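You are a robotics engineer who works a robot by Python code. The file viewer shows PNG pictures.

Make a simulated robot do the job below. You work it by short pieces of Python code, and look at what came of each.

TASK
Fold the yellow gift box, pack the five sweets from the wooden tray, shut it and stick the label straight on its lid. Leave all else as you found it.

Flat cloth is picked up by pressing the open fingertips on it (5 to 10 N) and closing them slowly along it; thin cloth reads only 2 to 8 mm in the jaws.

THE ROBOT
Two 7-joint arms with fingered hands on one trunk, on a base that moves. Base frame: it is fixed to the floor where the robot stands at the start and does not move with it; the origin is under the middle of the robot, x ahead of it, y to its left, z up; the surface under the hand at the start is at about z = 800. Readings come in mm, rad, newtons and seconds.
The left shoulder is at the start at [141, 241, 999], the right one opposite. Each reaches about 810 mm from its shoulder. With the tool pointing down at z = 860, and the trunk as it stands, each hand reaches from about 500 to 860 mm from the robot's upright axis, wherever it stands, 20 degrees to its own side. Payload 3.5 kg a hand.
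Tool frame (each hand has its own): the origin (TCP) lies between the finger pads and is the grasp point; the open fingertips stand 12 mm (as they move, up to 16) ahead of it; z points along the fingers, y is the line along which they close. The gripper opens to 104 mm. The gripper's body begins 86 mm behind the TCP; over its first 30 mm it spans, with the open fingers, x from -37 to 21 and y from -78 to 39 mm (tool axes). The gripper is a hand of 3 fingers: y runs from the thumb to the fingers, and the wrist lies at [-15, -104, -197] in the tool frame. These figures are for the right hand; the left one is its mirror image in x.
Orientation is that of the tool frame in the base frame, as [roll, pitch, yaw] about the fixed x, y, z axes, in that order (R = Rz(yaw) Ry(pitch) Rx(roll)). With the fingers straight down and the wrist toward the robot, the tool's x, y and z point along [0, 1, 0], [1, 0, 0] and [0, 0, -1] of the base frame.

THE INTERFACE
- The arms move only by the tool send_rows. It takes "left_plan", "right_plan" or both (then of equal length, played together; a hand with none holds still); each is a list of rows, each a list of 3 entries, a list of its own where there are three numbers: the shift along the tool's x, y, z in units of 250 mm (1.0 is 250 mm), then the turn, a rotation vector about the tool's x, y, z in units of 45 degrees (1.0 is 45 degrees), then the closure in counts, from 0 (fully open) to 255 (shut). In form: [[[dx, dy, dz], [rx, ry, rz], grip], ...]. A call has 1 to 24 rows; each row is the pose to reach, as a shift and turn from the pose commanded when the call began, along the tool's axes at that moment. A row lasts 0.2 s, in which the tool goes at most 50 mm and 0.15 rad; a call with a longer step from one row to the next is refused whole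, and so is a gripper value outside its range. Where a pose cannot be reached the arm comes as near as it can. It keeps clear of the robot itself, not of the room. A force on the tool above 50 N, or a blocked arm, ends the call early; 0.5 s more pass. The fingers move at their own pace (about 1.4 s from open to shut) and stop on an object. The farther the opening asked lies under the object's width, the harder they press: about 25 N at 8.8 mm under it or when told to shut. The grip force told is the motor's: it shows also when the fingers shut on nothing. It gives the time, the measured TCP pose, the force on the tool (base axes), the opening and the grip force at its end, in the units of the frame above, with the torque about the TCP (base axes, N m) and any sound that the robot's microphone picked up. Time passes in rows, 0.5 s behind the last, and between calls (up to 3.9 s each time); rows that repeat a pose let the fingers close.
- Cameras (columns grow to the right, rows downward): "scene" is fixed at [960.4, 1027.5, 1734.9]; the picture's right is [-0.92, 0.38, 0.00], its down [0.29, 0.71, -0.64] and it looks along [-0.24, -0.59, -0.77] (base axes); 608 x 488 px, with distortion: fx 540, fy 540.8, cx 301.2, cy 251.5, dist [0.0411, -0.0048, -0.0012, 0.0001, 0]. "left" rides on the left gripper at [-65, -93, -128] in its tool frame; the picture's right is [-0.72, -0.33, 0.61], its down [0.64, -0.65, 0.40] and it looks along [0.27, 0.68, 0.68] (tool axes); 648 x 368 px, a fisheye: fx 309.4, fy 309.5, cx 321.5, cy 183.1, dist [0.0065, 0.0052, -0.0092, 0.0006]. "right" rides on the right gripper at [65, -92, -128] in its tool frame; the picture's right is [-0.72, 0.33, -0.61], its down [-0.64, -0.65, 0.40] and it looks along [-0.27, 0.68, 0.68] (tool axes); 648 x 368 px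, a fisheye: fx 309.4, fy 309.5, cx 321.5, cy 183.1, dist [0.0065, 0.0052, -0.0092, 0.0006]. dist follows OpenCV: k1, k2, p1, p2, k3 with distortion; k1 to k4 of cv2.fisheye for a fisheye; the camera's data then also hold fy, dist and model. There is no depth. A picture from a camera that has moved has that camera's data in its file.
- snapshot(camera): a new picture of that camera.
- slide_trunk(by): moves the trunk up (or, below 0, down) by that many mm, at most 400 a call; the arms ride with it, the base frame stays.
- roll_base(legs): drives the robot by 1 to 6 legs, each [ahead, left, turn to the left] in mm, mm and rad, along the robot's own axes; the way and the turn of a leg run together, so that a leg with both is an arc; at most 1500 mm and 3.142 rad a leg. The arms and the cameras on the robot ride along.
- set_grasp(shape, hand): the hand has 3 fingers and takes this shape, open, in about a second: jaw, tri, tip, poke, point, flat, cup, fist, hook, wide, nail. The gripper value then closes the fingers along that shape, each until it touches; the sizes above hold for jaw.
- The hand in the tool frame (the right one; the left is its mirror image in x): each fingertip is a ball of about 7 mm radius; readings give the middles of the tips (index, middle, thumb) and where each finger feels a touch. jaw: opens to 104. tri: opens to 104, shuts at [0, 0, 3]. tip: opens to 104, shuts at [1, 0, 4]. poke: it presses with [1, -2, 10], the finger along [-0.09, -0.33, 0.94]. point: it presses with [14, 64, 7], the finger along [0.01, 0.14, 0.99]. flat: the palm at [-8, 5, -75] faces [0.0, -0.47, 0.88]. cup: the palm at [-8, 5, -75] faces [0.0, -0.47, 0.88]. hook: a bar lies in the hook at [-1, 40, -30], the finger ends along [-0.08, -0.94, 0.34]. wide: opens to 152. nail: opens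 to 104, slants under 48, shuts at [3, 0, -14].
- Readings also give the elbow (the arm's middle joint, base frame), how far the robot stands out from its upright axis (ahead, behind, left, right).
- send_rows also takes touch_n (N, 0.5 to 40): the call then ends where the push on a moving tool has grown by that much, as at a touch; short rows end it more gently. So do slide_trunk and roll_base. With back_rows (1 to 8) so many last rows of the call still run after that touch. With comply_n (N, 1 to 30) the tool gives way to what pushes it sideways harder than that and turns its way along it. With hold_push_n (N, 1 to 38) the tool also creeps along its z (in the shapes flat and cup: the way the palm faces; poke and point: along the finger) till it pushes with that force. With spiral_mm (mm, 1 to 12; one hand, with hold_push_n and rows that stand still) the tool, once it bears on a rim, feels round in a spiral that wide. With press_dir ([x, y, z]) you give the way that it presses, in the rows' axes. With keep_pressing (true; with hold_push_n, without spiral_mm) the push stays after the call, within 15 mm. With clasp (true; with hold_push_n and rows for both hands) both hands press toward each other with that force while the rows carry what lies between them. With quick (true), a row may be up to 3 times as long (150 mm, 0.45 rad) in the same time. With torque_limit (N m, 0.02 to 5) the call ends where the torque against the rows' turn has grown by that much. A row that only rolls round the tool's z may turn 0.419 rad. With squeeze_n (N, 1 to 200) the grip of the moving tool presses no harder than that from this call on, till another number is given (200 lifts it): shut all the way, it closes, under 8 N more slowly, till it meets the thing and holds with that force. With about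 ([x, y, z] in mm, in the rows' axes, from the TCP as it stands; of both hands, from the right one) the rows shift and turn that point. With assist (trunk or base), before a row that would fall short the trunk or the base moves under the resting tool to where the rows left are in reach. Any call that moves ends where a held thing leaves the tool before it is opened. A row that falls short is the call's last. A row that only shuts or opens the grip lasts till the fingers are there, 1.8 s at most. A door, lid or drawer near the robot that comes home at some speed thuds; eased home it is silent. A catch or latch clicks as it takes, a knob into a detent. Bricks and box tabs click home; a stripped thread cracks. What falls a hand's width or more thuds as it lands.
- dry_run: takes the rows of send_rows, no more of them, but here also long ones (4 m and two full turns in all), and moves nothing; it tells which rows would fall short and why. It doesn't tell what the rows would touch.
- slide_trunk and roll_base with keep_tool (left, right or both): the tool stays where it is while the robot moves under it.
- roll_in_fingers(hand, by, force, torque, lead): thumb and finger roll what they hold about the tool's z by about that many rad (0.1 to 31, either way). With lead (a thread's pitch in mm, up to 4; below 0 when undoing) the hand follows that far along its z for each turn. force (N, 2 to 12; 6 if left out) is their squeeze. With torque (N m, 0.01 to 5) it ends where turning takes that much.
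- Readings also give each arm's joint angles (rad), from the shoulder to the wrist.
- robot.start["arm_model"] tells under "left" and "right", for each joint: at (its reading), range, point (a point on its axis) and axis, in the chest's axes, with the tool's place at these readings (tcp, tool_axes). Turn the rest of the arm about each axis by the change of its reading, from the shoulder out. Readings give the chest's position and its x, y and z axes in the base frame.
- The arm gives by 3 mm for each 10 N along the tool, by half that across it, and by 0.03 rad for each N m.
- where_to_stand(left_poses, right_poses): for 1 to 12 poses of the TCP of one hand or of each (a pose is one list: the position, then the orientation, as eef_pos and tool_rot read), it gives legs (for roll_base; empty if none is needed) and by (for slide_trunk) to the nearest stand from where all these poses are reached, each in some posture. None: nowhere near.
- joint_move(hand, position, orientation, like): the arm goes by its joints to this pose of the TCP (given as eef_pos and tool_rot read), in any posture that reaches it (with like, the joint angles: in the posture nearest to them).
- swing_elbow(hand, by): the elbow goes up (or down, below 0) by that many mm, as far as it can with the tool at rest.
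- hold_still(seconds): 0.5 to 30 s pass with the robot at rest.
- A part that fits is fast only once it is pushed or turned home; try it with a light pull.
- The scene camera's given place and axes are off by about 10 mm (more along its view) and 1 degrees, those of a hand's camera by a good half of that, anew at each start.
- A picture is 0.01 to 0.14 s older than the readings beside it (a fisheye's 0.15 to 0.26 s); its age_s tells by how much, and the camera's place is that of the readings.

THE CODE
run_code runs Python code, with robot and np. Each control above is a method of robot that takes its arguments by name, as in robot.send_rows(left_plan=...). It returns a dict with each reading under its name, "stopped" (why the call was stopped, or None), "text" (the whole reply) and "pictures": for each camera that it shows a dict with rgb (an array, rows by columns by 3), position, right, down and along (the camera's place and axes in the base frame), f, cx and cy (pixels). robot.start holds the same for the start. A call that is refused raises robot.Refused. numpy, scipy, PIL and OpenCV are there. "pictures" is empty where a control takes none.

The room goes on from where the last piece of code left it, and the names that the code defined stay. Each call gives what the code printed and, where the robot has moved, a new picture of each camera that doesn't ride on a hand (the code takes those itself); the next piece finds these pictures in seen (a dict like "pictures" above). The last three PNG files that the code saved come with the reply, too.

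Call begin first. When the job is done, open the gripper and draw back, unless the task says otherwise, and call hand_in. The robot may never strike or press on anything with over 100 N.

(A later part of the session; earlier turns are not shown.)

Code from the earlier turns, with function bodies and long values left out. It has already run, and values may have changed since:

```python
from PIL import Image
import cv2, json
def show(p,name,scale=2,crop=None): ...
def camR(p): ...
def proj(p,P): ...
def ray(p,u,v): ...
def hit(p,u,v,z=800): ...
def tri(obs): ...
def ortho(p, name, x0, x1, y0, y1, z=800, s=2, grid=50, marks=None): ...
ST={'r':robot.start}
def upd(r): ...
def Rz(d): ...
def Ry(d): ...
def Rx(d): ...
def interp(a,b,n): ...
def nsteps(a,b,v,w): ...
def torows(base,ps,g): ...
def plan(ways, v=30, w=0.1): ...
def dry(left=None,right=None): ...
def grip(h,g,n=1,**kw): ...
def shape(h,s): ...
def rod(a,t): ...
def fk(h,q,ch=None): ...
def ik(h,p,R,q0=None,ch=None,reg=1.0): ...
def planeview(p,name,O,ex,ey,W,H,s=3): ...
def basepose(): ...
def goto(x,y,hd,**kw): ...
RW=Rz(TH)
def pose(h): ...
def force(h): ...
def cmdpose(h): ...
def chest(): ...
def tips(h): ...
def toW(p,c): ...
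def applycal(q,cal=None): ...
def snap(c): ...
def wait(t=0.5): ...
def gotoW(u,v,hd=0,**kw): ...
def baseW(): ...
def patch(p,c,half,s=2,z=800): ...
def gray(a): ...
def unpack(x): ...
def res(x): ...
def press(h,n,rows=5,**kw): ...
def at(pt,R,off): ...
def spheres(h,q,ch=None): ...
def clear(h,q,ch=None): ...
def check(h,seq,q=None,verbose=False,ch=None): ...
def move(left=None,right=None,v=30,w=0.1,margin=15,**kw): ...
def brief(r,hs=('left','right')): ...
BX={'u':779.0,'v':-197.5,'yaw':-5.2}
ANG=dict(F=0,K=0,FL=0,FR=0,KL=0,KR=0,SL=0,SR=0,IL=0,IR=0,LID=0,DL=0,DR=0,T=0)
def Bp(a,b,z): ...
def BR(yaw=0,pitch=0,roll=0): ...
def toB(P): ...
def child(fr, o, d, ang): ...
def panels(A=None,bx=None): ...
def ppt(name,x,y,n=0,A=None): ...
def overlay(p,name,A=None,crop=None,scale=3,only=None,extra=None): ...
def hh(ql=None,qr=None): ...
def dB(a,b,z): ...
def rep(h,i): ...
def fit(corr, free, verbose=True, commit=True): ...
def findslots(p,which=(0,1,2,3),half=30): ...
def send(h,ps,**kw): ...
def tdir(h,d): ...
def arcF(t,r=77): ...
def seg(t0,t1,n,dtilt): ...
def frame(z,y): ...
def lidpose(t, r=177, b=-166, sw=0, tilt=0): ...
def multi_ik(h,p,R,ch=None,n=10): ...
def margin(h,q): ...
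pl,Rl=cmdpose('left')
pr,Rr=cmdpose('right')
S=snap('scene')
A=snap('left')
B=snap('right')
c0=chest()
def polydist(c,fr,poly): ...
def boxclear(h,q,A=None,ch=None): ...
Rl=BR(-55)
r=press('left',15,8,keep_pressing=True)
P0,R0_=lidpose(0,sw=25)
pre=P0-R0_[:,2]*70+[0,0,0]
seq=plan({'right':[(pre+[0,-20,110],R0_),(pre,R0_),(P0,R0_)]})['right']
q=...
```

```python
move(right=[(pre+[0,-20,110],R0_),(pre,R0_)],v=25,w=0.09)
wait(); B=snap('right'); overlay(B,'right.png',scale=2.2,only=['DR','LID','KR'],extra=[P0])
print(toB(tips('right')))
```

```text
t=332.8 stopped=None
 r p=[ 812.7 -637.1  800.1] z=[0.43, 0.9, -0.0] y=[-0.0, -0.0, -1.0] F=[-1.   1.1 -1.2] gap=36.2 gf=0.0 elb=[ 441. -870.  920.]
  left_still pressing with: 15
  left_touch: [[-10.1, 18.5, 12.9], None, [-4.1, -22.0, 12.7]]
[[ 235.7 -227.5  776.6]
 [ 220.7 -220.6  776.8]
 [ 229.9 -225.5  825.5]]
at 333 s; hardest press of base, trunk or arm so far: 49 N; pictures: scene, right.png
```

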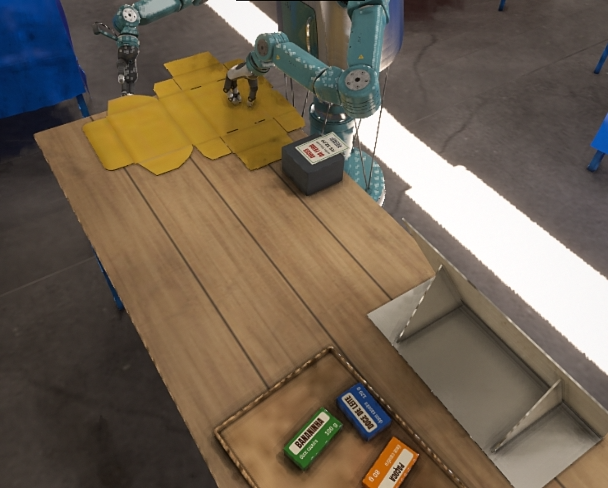

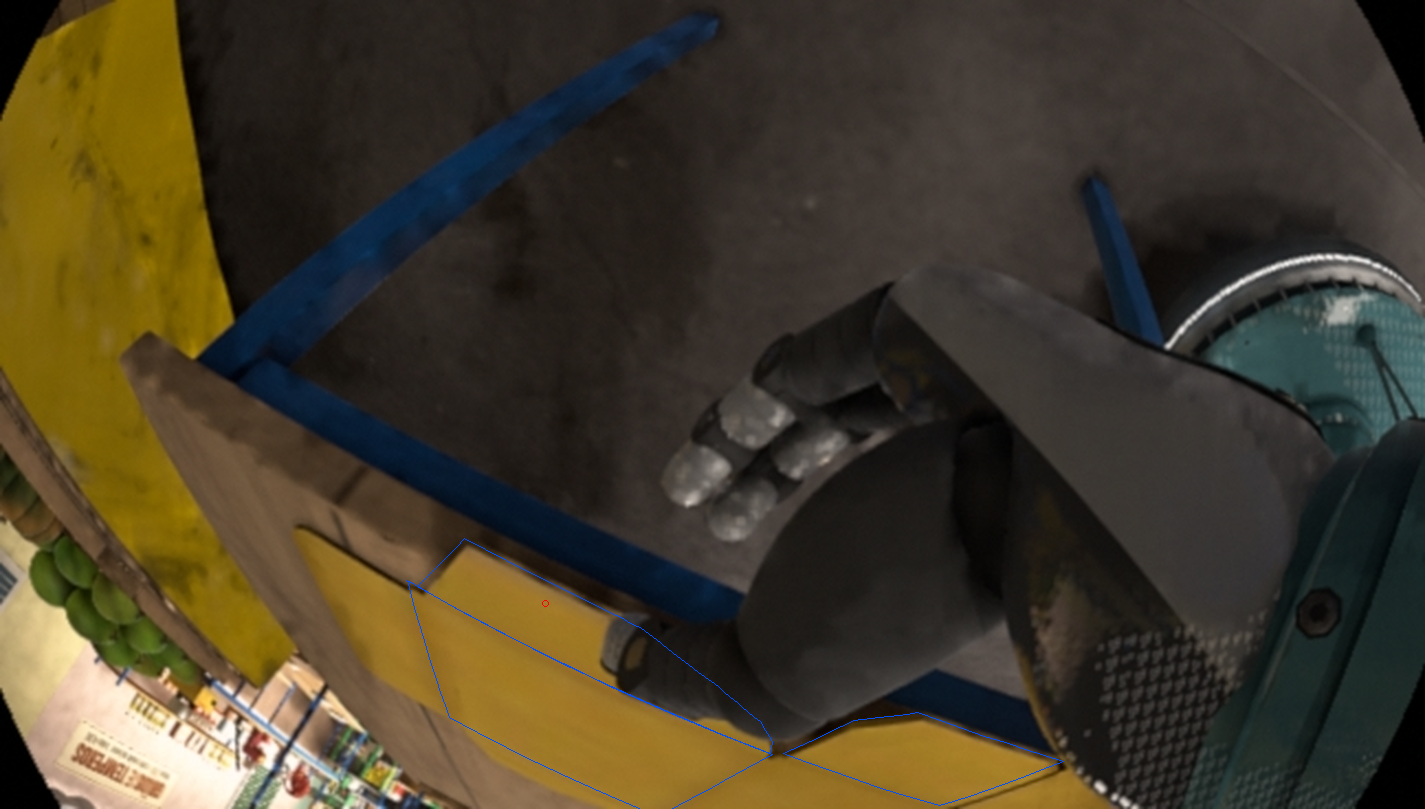

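```python
r=move(right=lidpose(0,b=-168,sw=25),v=8,touch_n=5,quiet=True); print(r['stopped']); grip('right',225); print(ST['r']['right_finger_gap'])
def mf(h):
    r=wait(0.6); return RW.T@np.array(r.get(h+'_mean force',r[h+'_contact_force']))
F0=mf('right'); print('F0',F0)
def swK(t): return 25-25*t/135
for t in (5,10,15,22,30,45):
    tp=ANG['K']; r=move(right=[lidpose(x,b=-164,sw=swK(x)) for x in np.linspace(tp,t,3)[1:]],v=10,quiet=True); ANG['K']=t
    F=mf('right')@Rz(BX['yaw']); n=Ry(-t)@[0,0,1]; print(t,F,'perp %.2f'%(F@n),r['stopped'],ST['r'].get('right_touch'))
S=snap('scene'); overlay(S,'a.png',crop=(60,0,330,200),scale=5); show(snap('left'),'left.png',2)
```

```text
None
10.8
F0 [0.2 0.1 0.2]
5 [-0.6  0.1 -0.7] perp -0.61 None [[5.9, 6.0, 4.6], None, None]
10 [ 0.7  0.2 -0.6] perp -0.70 None [[5.3, 7.0, 3.8], [-10.5, 7.0, 4.4], None]
15 [-0.3 -0.6 -1.2] perp -1.12 None [[5.6, 7.5, 5.1], [-11.3, 7.0, 4.5], None]
22 [ 1.4  0.3 -1.1] perp -1.58 None [[5.4, 6.3, 3.7], [-11.1, 7.9, 4.9], None]
30 [ 1.7 -0.1 -1.4] perp -2.06 None [None, [-11.6, 7.8, 5.1], None]
45 [ 1.4  0.4 -1.9] perp -2.39 None [[6.7, 7.0, 5.2], [-11.4, 7.7, 4.6], None]
at 349 s; hardest press of base, trunk or arm so far: 49 N; pictures: scene, a.png, left.png
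```

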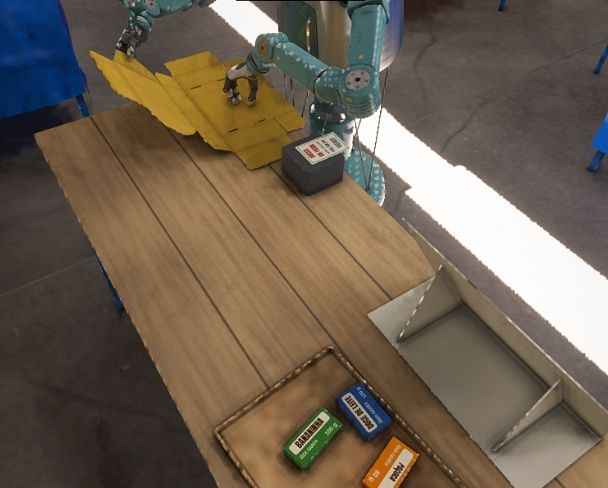

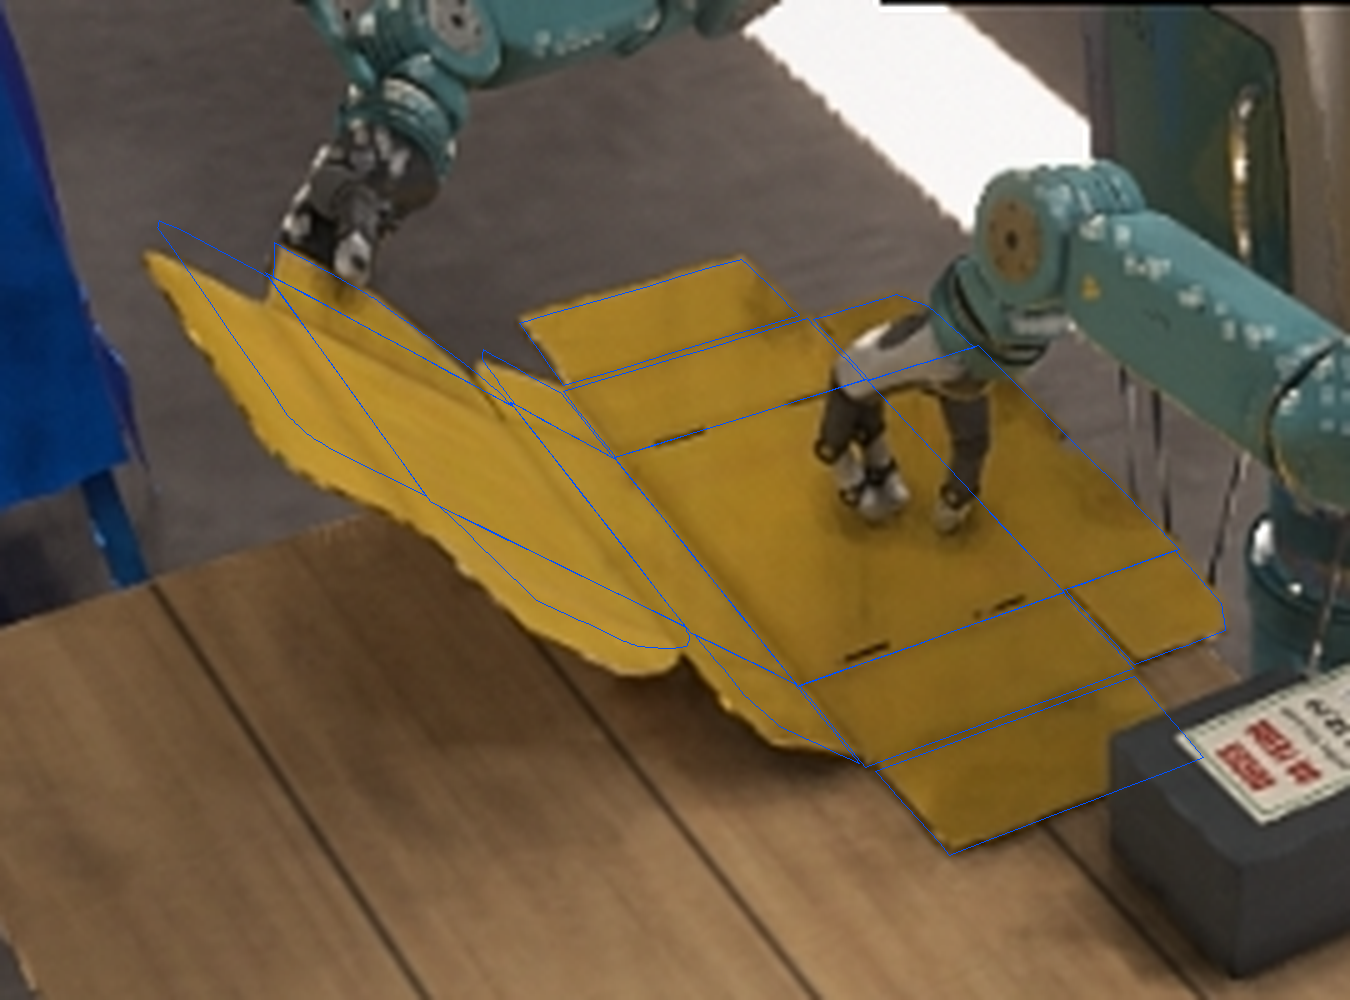

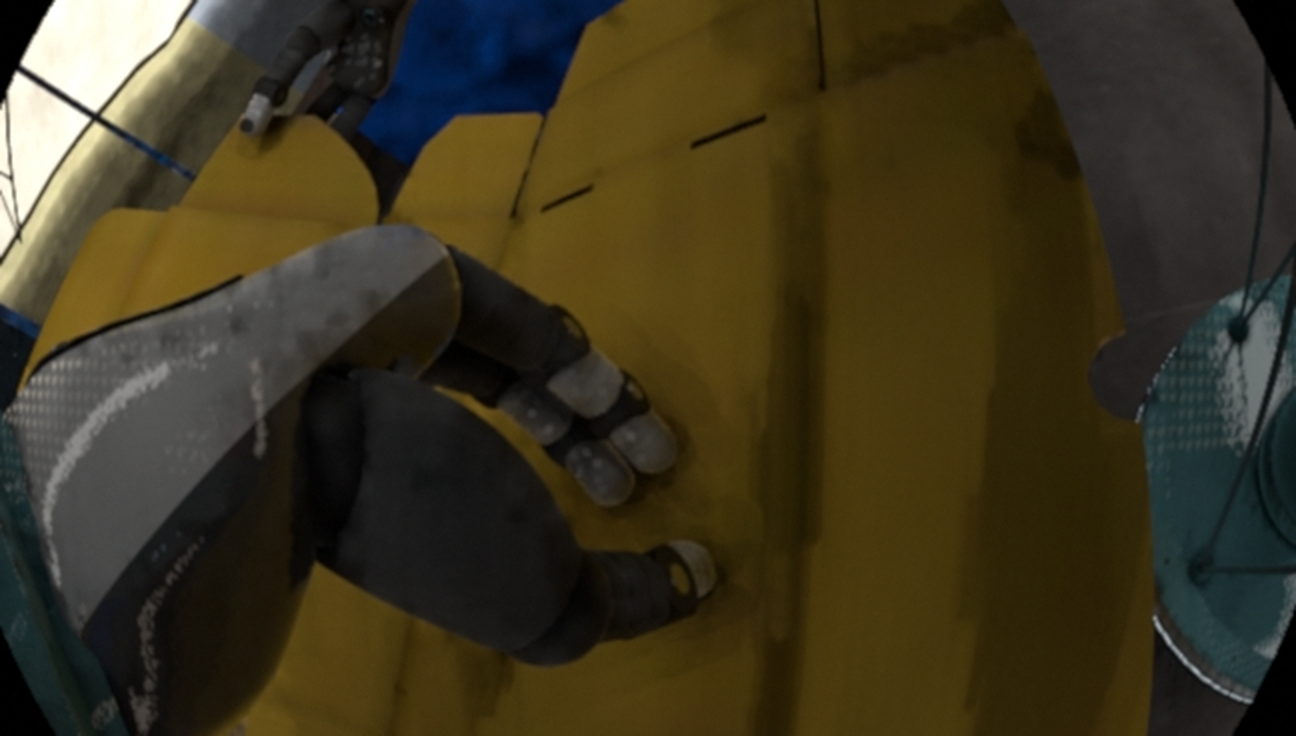

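```python
def px(p,crop,scale): return lambda n,x,y,u,v:(p,n,x,y,u/scale+crop[0]-.5,v/scale+crop[1]-.5)
k=px(S,(60,0),5)
fit(findslots(S,(0,2))+[k('LID',161,-116.5,268,303),k('K',77,122,683,657),k('K',77,-122,497,420),k('DR',66,130,277,250)],['K','LID','DR'])
log=[]
for t in (40,35,30,25,20,15):
    r=move(right=lidpose(t,b=-164,sw=swK(t)),v=10,quiet=True)
    F=mf('right')@Rz(BX['yaw']); n=Ry(-t)@[0,0,1]; tc=ST['r'].get('right_touch'); print(t,F,'perp %.2f'%(F@n),tc)
    if not tc or (tc[0] is None and tc[1] is None): break
S=snap('scene'); overlay(S,'a.png',crop=(60,0,330,200),scale=5,A={'K':t,'LID':0,'DR':0},only=['K','LID','T','DR','DL'])
```

```text
{'K': np.float64(34.0), 'LID': np.float64(10.2), 'DR': np.float64(11.6)} res [1.4 0.9 3.2 1.2 0.9 0.4]
40 [ 1.3 -0.6 -1.3] perp -1.78 [[6.4, 6.2, 5.6], [-10.8, 7.4, 4.9], None]
35 [ 0.3 -0.5 -2. ] perp -1.82 [None, [-11.4, 6.9, 4.5], None]
30 [ 0.4  0.2 -1. ] perp -1.06 [[4.4, 7.1, 5.3], [-11.4, 6.6, 3.5], None]
25 [ 0.   0.1 -0.8] perp -0.74 [None, [-10.6, 6.6, 4.0], None]
20 [-0.4  0.1 -0.5] perp -0.35 None
at 357 s; hardest press of base, trunk or arm so far: 49 N; pictures: scene, a.png
```

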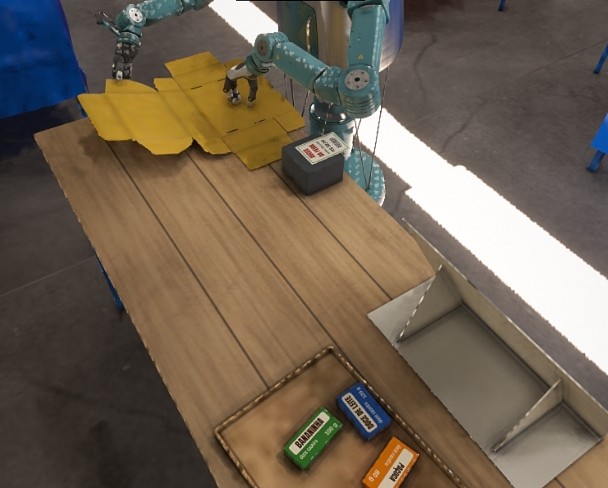

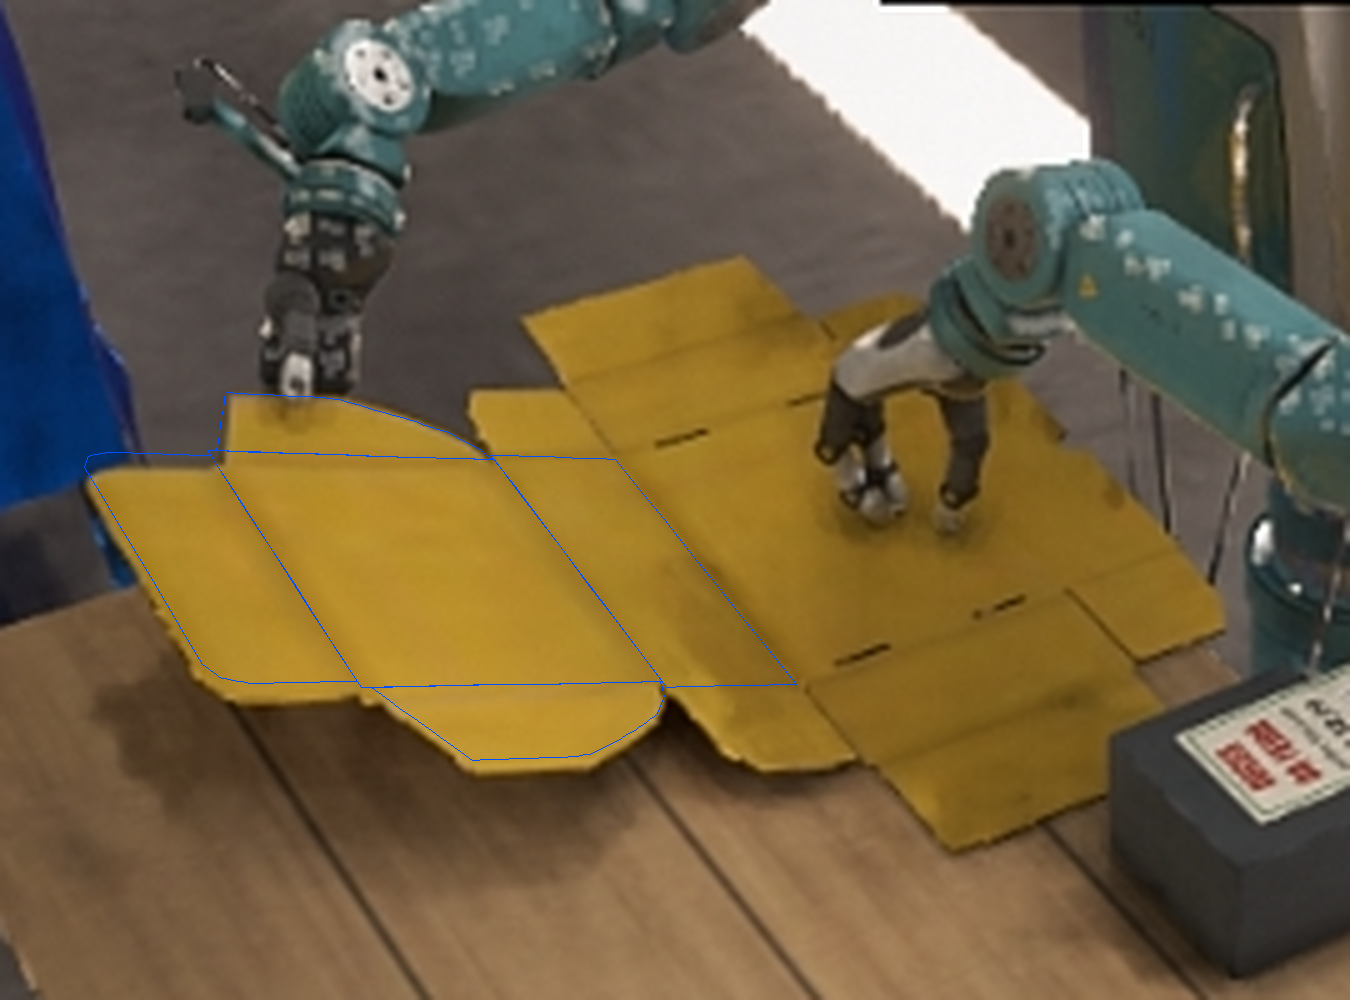

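```python
ANG.update(K=17,LID=0,DR=0)
for a,b,yw,pt in((-40,25,-55,0),(-50,60,-55,0),(-50,60,-40,15),(-50,40,-20,20),(-50,60,-70,15),(-55,80,-50,10),(-55,20,0,25)):
    R=BR(yw,pt); w,e,q=check('left',[(Bp(a,b,815),R)])
    print((a,b,yw,pt),round(w[0]),w[1],round(e),[boxclear('left',q,{'K':k_,'LID':12}) for k_ in (105,112,120)])
```

```text
(-40, 25, -55, 0) 75 upper/disp 0 [(24, 'fore/T'), (-8, 'fore/T'), (-40, 'fore/T')]
(-50, 60, -55, 0) 79 palm/table 0 [(42, 'wrist/DL'), (14, 'wrist/DL'), (-17, 'wrist/DL')]
(-50, 60, -40, 15) 66 palm/table 8 [(65, 'palm/floor'), (55, 'palm/LID'), (28, 'wrist/DL')]
(-50, 40, -20, 20) 44 palm/table 32 [(43, 'palm/floor'), (43, 'palm/floor'), (43, 'palm/floor')]
(-50, 60, -70, 15) 70 palm/table 0 [(47, 'wrist/DL'), (22, 'wrist/DL'), (-7, 'wrist/DL')]
(-55, 80, -50, 10) 74 palm/table 0 [(73, 'palm/F'), (47, 'wrist/DL'), (18, 'wrist/DL')]
(-55, 20, 0, 25) -14 upper/disp 9 [(53, 'palm/F'), (53, 'palm/F'), (53, 'palm/F')]
at 357 s; hardest press of base, trunk or arm so far: 49 N; pictures: none, as the robot has not moved
```

```python
p,R=cmdpose('left'); move(left=(p+[0,0,20],R),quiet=True)
Rl=BR(-52,10)
move(left=(Bp(-48,80,830),Rl),quiet=True)
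r=move(left=(Bp(-48,80,800),Rl),v=3,touch_n=3,quiet=True); r=press('left',22,8,keep_pressing=True); brief(r,['left'])
fit(findslots(snap('scene'))+findslots(snap('left'),(2,3)),['u','v','yaw'])
tp=20
for t in (45,60,75,90,100,108,116):
    r=move(right=[lidpose(x,b=-163,r=175,sw=swK(x)) for x in np.linspace(tp,t,4)[1:]],v=12,quiet=True); tp=t
    F=mf('right')@Rz(BX['yaw']); n=Ry(-t)@[0,0,1]; print(t,F,'perp %.2f'%(F@n),r['stopped'],ST['r'].get('right_touch'),force('left'))
    if r['stopped']: break
S=snap('scene'); overlay(S,'a.png',crop=(60,0,330,200),scale=5,A={'K':t-11,'LID':10,'DR':11},only=['K','LID','T','DR','DL','floor']); A=snap('left'); overlay(A,'left.png',scale=2.2,A={'K':t-11,'LID':10,'DR':11})
```

```text
t=362.0 stopped=None
 l p=[ 540.3 -325.4  817.6] z=[0.1, -0.14, -0.99] y=[0.59, -0.79, 0.17] F=[-3.4  4.5 22.1] gap=22.1 gf=0.1 elb=[ 338.   37. 1039.]
  left_mean force: [-3.54, 4.43, 19.04]
  left_still pressing with: 22
  left_touch: [None, None, [-3.5, -21.8, 11.9]]
  right_touch: [[5.8, 7.2, 3.2], [-10.6, 7.5, 5.1], None]
{'u': np.float64(586.6), 'v': np.float64(-405.6), 'yaw': np.float64(-0.7)} res [0.4 0.6 0.6 0.7 1.2]
45 [ 1.1 -1.6 -1.1] perp -1.58 None [[5.6, 7.2, 4.7], [-11.9, 7.2, 4.6], None] [-3.   5.  21.1]
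60 [ 1.7 -1.2 -1.1] perp -2.01 None [[6.0, 6.5, 6.4], [-11.5, 6.5, 5.0], None] [-2.9  4.4 19.9]
75 [ 1.1 -1.2 -1.3] perp -1.42 None [[6.7, 7.3, 5.7], [-11.6, 6.9, 5.3], None] [-2.8  4.5 20.6]
90 [1.4 0.2 0.6] perp -1.45 None [[6.1, 6.8, 4.8], [-11.3, 7.3, 5.0], None] [-3.5  4.2 22.2]
100 [1.3 0.6 0.5] perp -1.36 None [[6.4, 7.2, 5.1], [-11.6, 6.4, 5.0], None] [-3.1  3.4 19.9]
108 [ 0.9 -0.3  0.3] perp -0.97 None [[6.4, 7.9, 4.9], [-11.3, 7.4, 4.3], None] [-2.5  4.  22. ]
116 [0.6 0.2 0.3] perp -0.71 None [[5.3, 6.6, 5.0], None, None] [-0.7  3.8 22.3]
at 377 s; hardest press of base, trunk or arm so far: 49 N; pictures: scene, a.png, left.png
```

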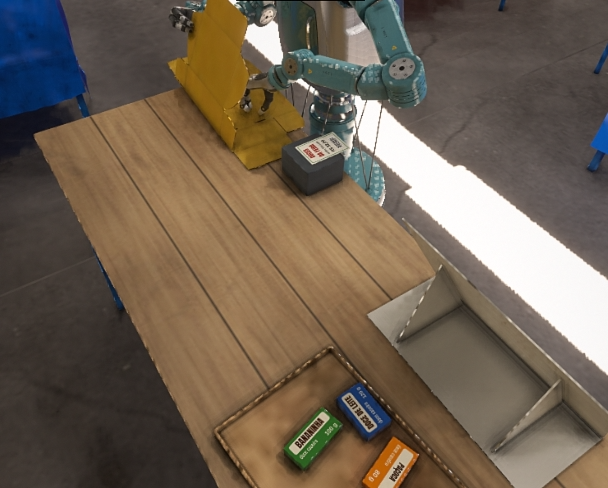

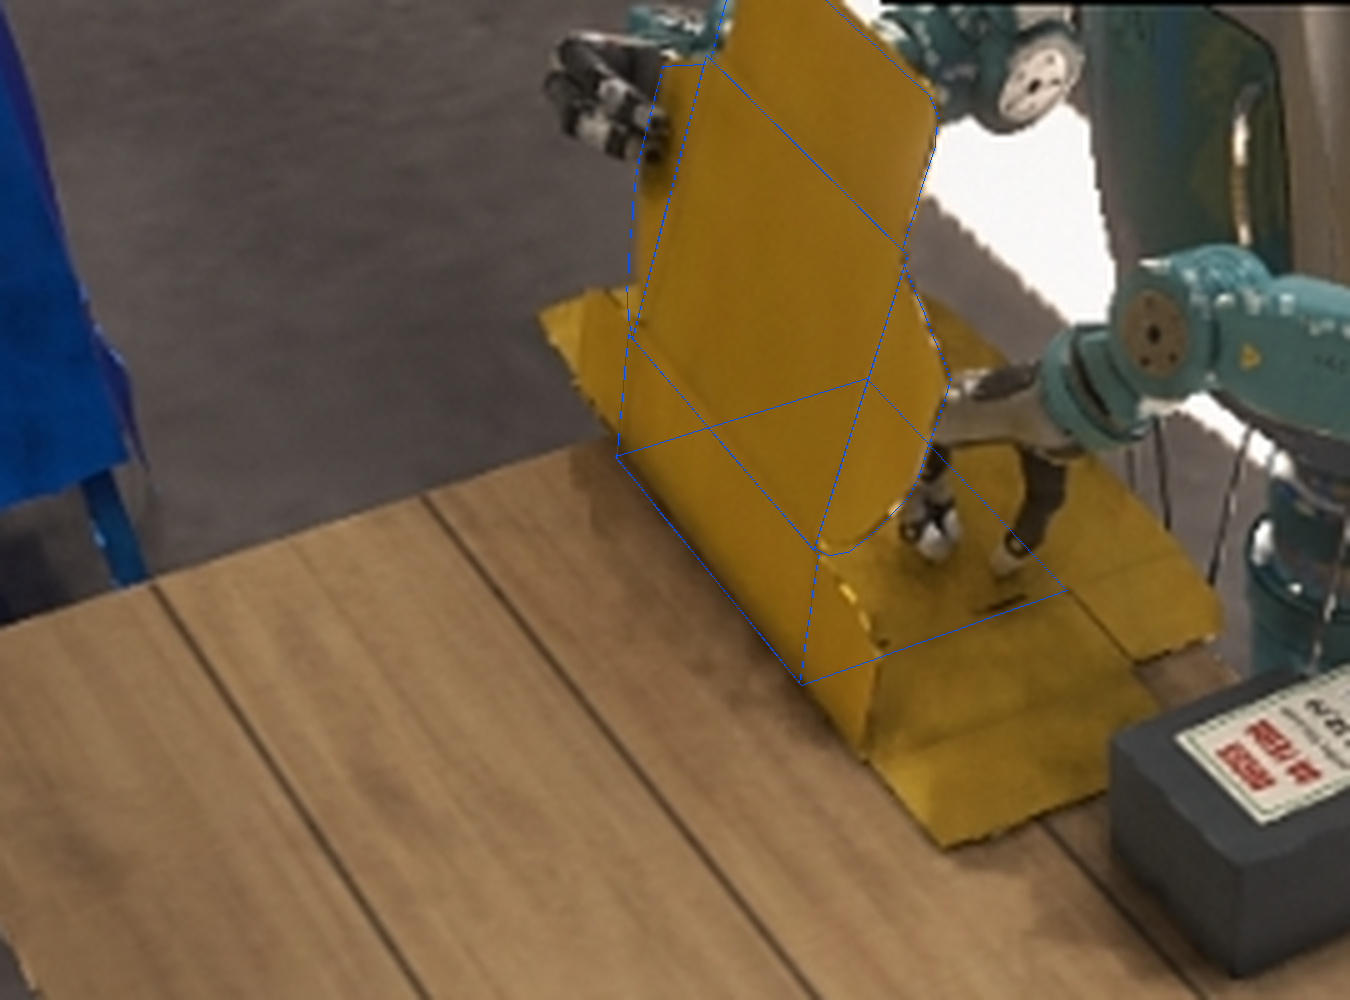

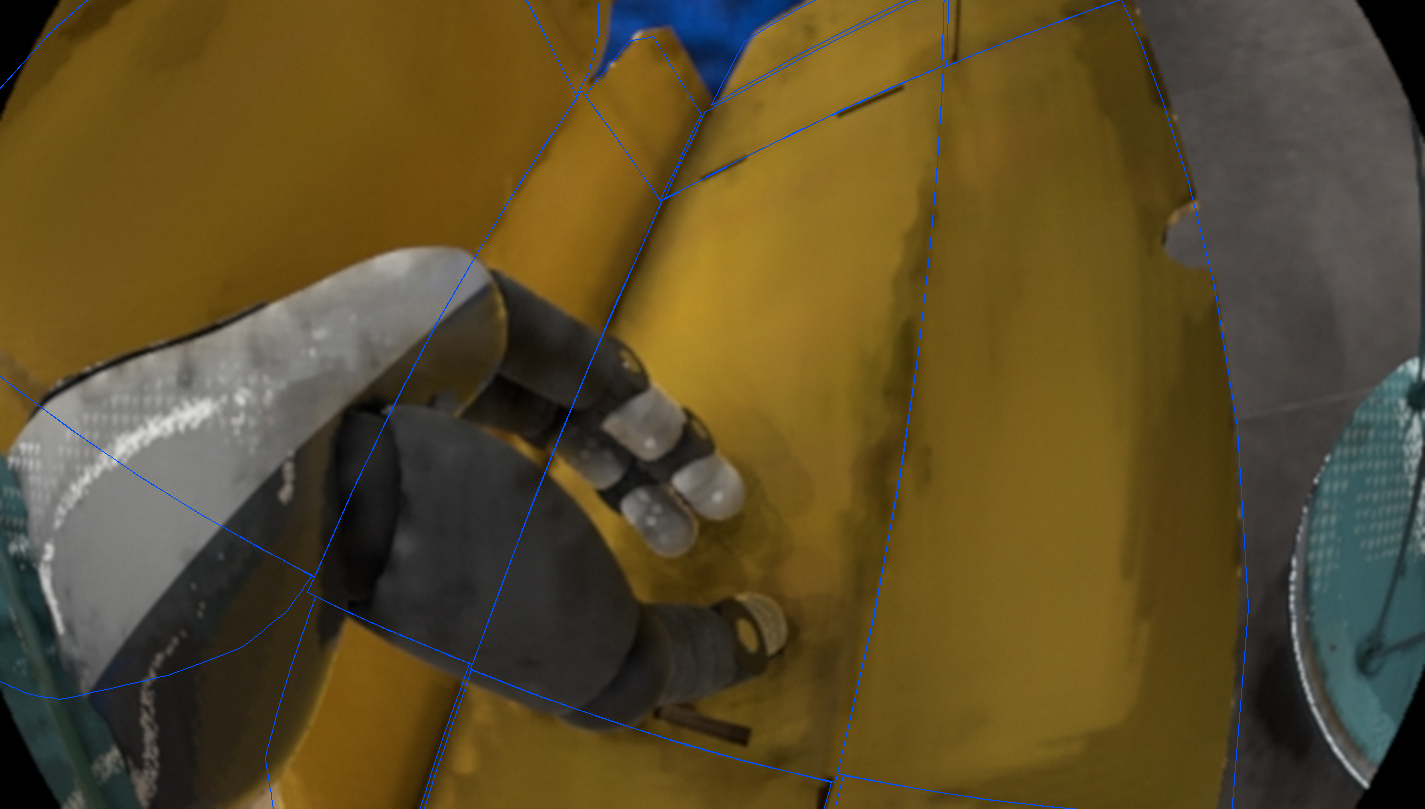

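```python
for t in (110,104,98,92,86,80):
    r=move(right=lidpose(t,b=-163,r=175,sw=swK(t)),v=10,quiet=True)
    F=mf('right')@Rz(BX['yaw']); n=Ry(-t)@[0,0,1]; tc=ST['r'].get('right_touch'); print(t,F,'perp %.2f'%(F@n),tc)
    if not tc or (tc[0] is None and tc[1] is None): break
grip('right',140); wait(1.5); print(ST['r'].get('right_touch'))
S=snap('scene'); overlay(S,'a.png',crop=(120,0,330,180),scale=6,A={'K':90,'LID':0,'DR':0},only=['K','LID','T','DR','DL','floor','KL','KR'])
```

```text
110 [ 1.1 -0.1  0. ] perp -1.00 [[6.1, 6.8, 5.6], None, None]
104 [0.4 0.  0.2] perp -0.44 [[5.4, 6.8, 3.6], None, None]
98 [0.4 0.1 0.1] perp -0.41 None
[[7.5, 24.4, 4.8], None, None]
at 384 s; hardest press of base, trunk or arm so far: 49 N; pictures: scene, a.png
```

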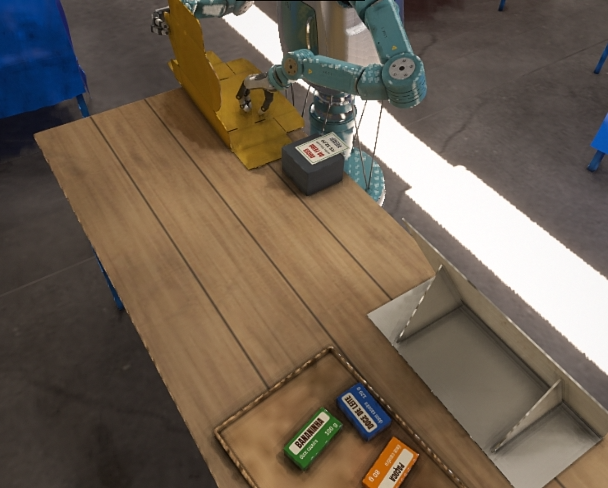

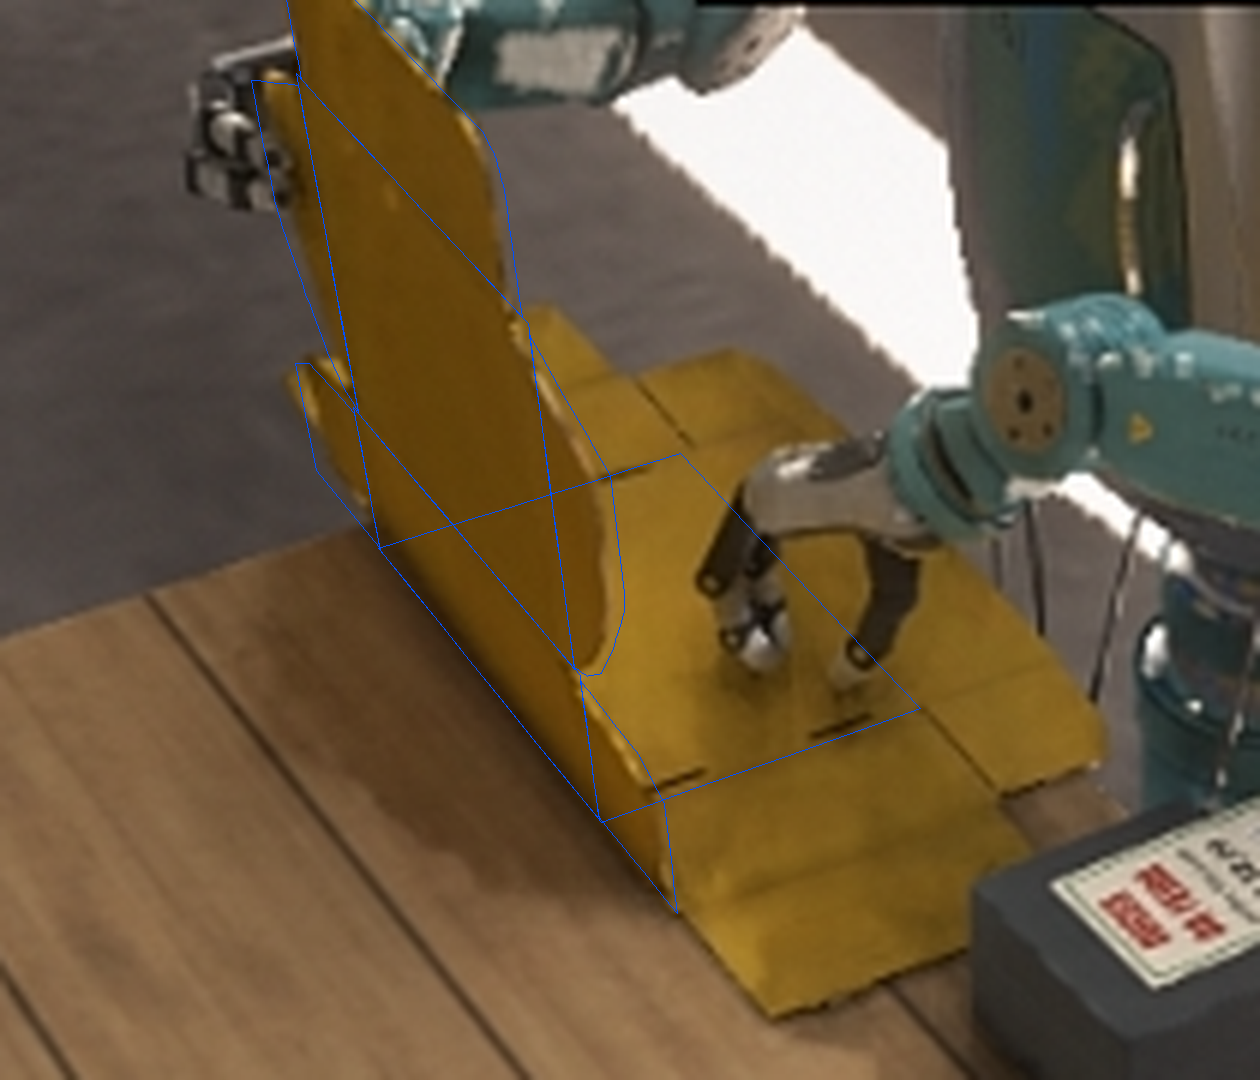

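```python
r=move(right=lidpose(86,b=-163,r=175,sw=swK(86)),v=10,quiet=True); wait(1); print(ST['r'].get('right_touch'))
S1=snap('scene'); wait(15); print(ST['r'].get('right_touch')); S=snap('scene')
kw=dict(crop=(140,0,290,170),scale=5,A={'K':85,'LID':0,'DR':0},only=['K','LID','T','DR','DL','KL','KR'])
a=overlay(S1,None,**kw); b=overlay(S,None,**kw); Image.fromarray(np.hstack([a,b])).save('a.png')
```

```text
[[7.8, 24.5, 3.5], None, None]
None
at 401 s; hardest press of base, trunk or arm so far: 49 N; pictures: scene, a.png
```

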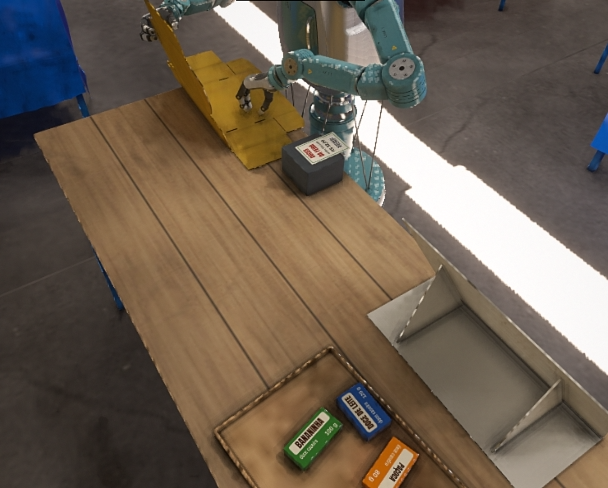

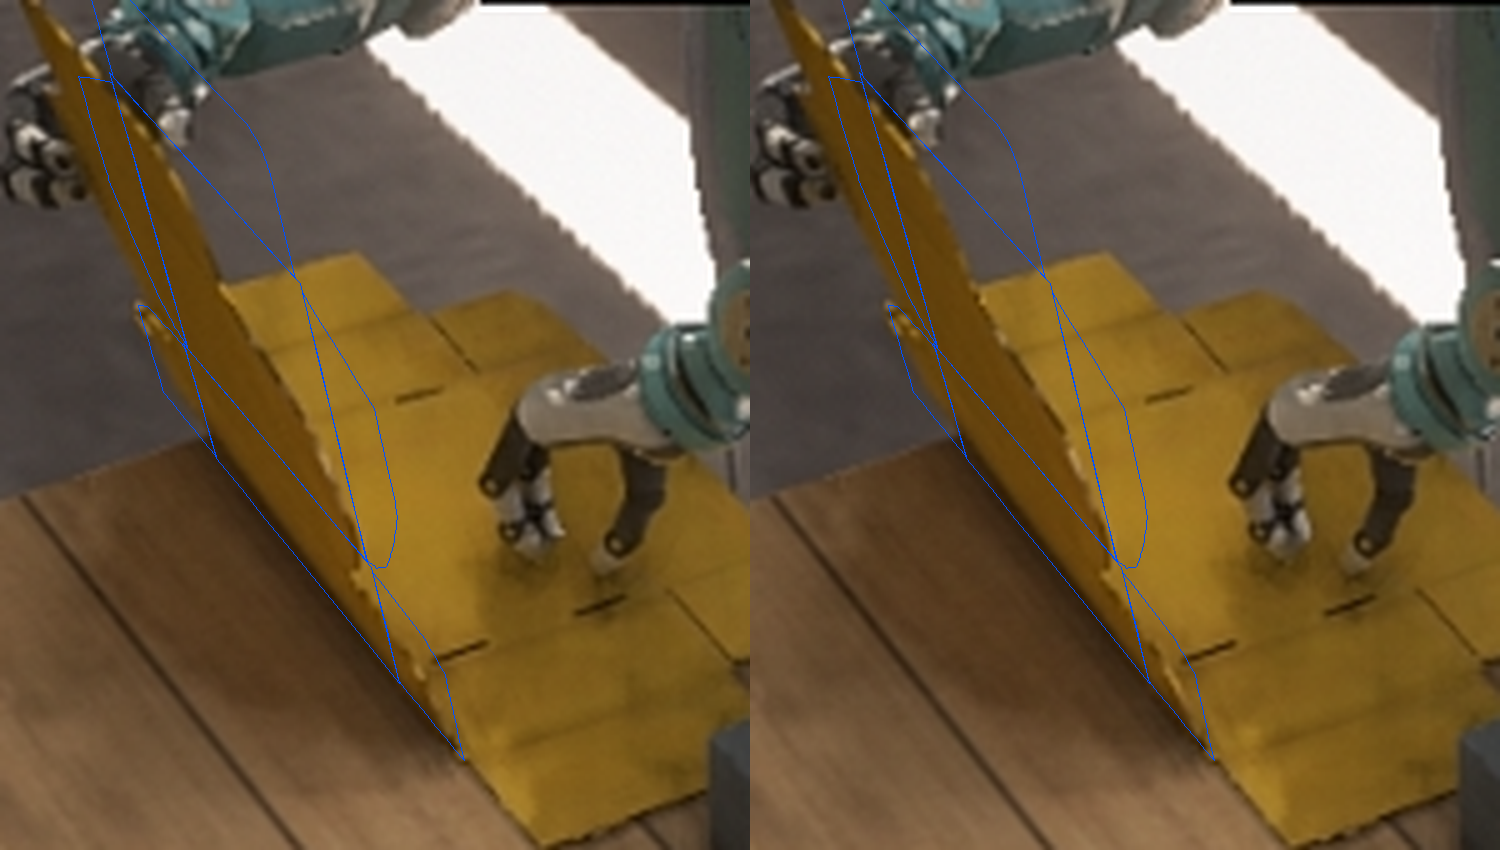

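```python
r=move(right=lidpose(79,b=-163,r=175,sw=swK(79)),v=10,quiet=True); wait(2); print(ST['r'].get('right_touch')); S1=snap('scene')
ql=np.array(ST['r']['left_joint angles']); print([boxclear('left',ql,{'K':k_,'LID':8}) for k_ in (115,120,125)])
move(right=lidpose(86,b=-163,r=175,sw=swK(86)),v=10,quiet=True); grip('right',215)
tp=86
for t in (116,124,131):
    r=move(right=[lidpose(x,b=-163,r=175,sw=swK(x)) for x in np.linspace(tp,t,4)[1:]],v=12,quiet=True); tp=t
    F=mf('right')@Rz(BX['yaw']); n=Ry(-t)@[0,0,1]; print(t,F,'perp %.2f'%(F@n),r['stopped'],ST['r'].get('right_touch'))
    if r['stopped']: break
S2=snap('scene'); wait(2)
move(right=[lidpose(x,b=-163,r=175,sw=swK(x)) for x in (120,110,100,90)],v=10,quiet=True); grip('right',120); wait(3); print(ST['r'].get('right_touch')); S=snap('scene')
kw=dict(crop=(130,0,290,170),scale=3.3,only=['K','LID','T','DR','DL','KL','KR'])
a=overlay(S1,None,A={'K':76,'LID':0,'DR':0},**kw); b=overlay(S2,None,A={'K':121,'LID':8,'DR':0},**kw); c=overlay(S,None,A={'K':90,'LID':0,'DR':0},**kw); Image.fromarray(np.hstack([a,b,c])).save('a.png')
```

```text
None
[(34, 'wrist/DL'), (16, 'wrist/DL'), (-2, 'wrist/DL')]
116 [ 0.2  0.3 -0.2] perp -0.14 stopped in row 3 (right hand): the held thing left the tool; the commanded pose is now the measured one [[6.1, 9.4, 4.0], None, None]
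None
at 419 s; hardest press of base, trunk or arm so far: 49 N; pictures: scene, a.png
```

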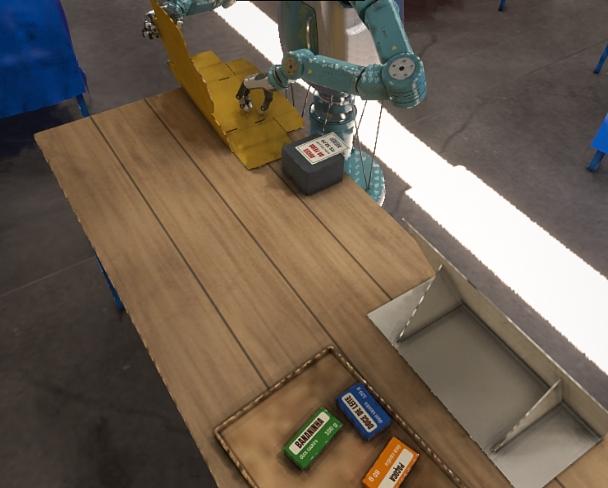

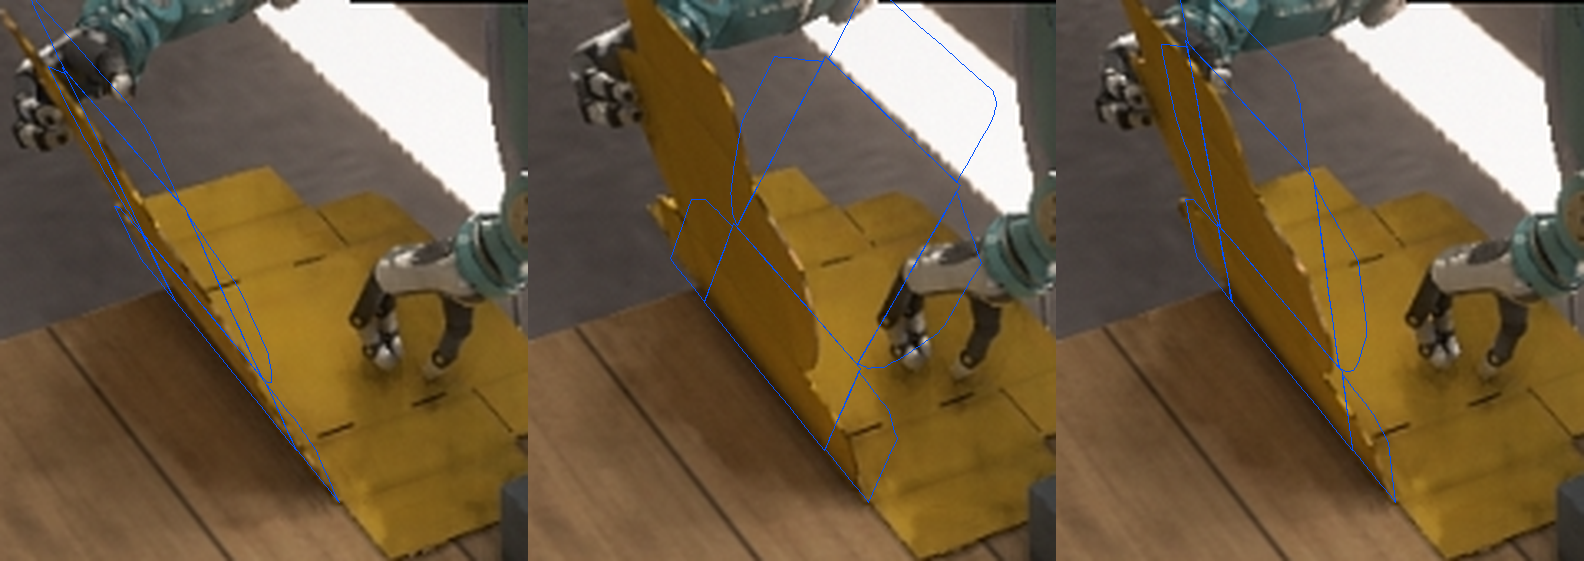

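```python
print(toB(pose('right')[0]))
grip('right',60)
move(right=[lidpose(x,b=-163,r=175,sw=swK(x)) for x in (80,70)],v=10,quiet=True); wait(2); S1=snap('scene'); wait(10); S=snap('scene'); print(toB(tips('right')))
kw=dict(crop=(110,0,270,170),scale=5,only=['K','LID','T','DR','DL','KL','KR'])
a=overlay(S1,None,A={'K':65,'LID':0,'DR':0},**kw); b=overlay(S,None,A={'K':65,'LID':0,'DR':0},**kw); Image.fromarray(np.hstack([a,b])).save('a.png')
```

```text
[  83.9 -162.1  976.1]
[[ 188.3 -161.4  955.2]
 [ 183.8 -157.3  939.2]
 [  97.8 -161.4  981.6]]
at 434 s; hardest press of base, trunk or arm so far: 49 N; pictures: scene, a.png
```

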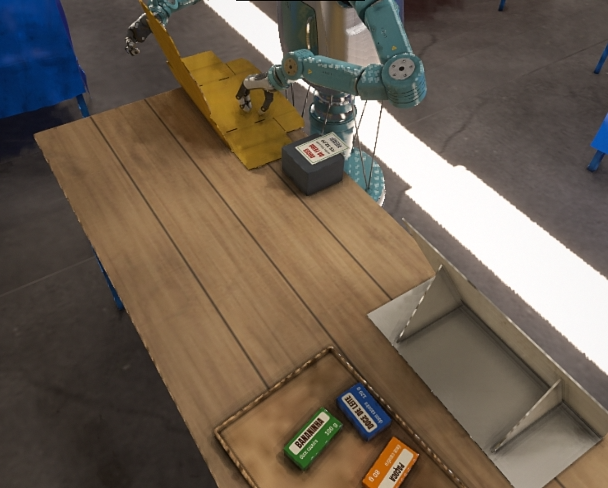

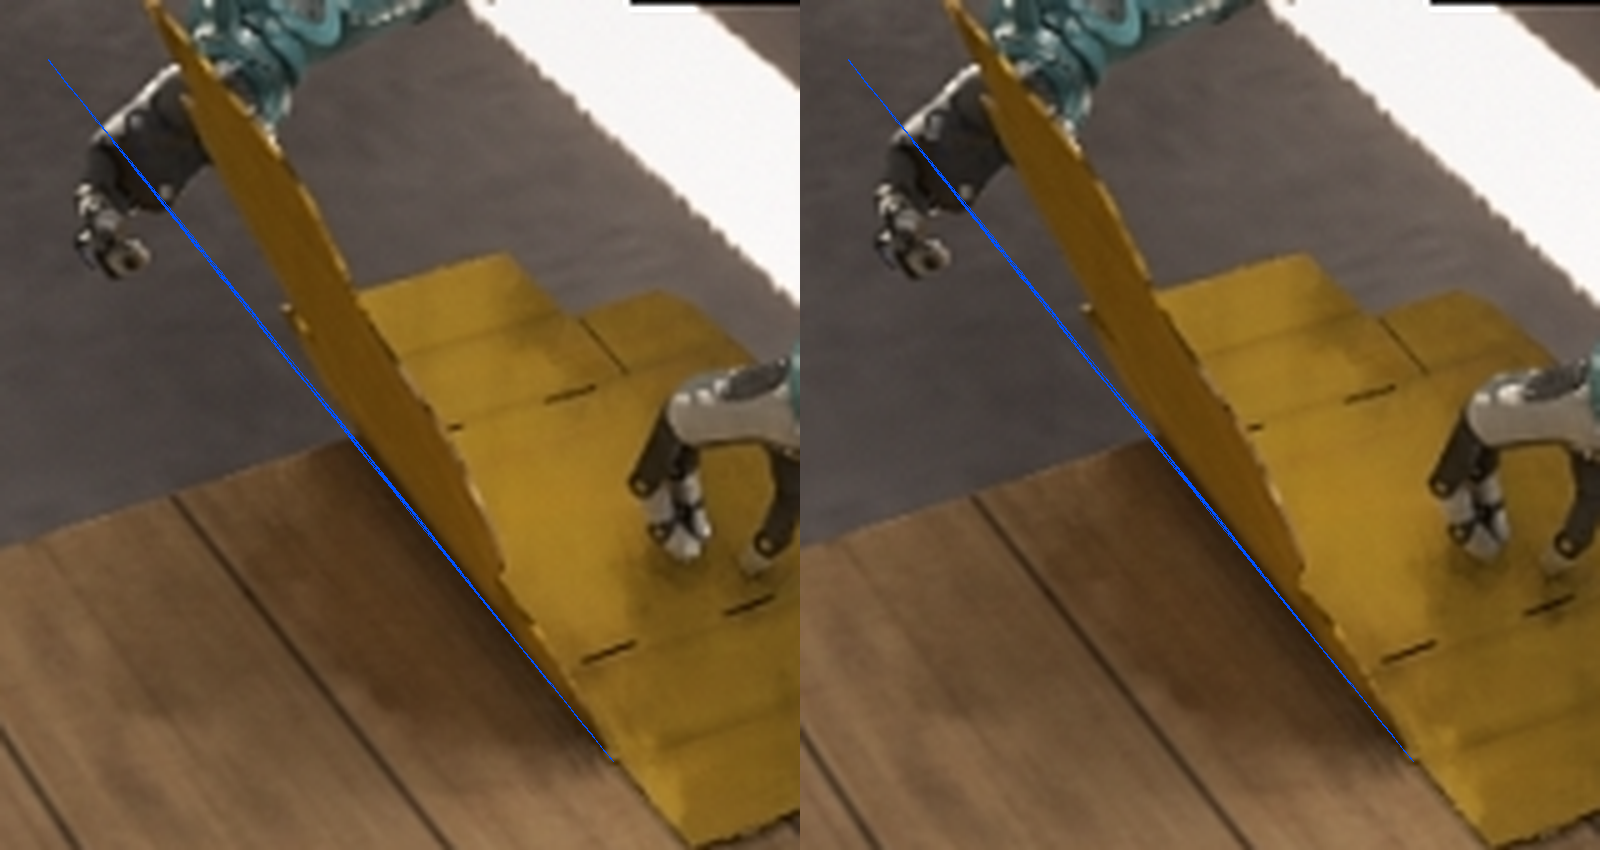

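```python
k=px(S1,(110,0),5); ANG.update(K=79)
fit([k('LID',161,116.5,360,300),k('K',77,122,500,577),k('DR',66,130,183,96)],['K','LID','DR'])
def overK(tmax,hold=3):
    grip('right',170)
    p=toB(pose('right')[0]); t0=np.degrees(np.arctan2(p[2]-801,p[0]-83))
    r=move(right=[lidpose(x,b=-163,r=175,sw=swK(x)) for x in np.linspace(t0,tmax,7)[1:]],v=12,quiet=True); print(r['stopped'])
    r=wait(hold); print(RW.T@r['right_mean force'],r.get('right_touch'),r.get('left_touch')); S2=snap('scene')
    move(right=[lidpose(x,b=-163,r=175,sw=swK(x)) for x in np.linspace(tmax,90,5)[1:]],v=10,quiet=True); grip('right',40); wait(3); print(ST['r'].get('right_touch')); return S2,snap('scene')
move(right=lidpose(80,b=-163,r=175,sw=swK(80)),v=10,quiet=True)
S2,S=overK(133)
kw=dict(crop=(130,0,290,170),scale=5,only=['K','LID','T','DR','DL','KL','KR'])
b=overlay(S2,None,A={'K':120,'LID':8,'DR':0},**kw); c=overlay(S,None,A={'K':90,'LID':0,'DR':0},**kw); Image.fromarray(np.hstack([b,c])).save('a.png')
```

```text
{'K': np.float64(75.1), 'LID': np.float64(-2.1), 'DR': np.float64(11.2)} res [5.3 0.3 0. ]
None
[ 0.7 -0.2  0.6] [[5.2, 17.8, 5.6], None, None] [None, None, [-3.6, -22.3, 11.2]]
None
at 452 s; hardest press of base, trunk or arm so far: 49 N; pictures: scene, a.png
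```

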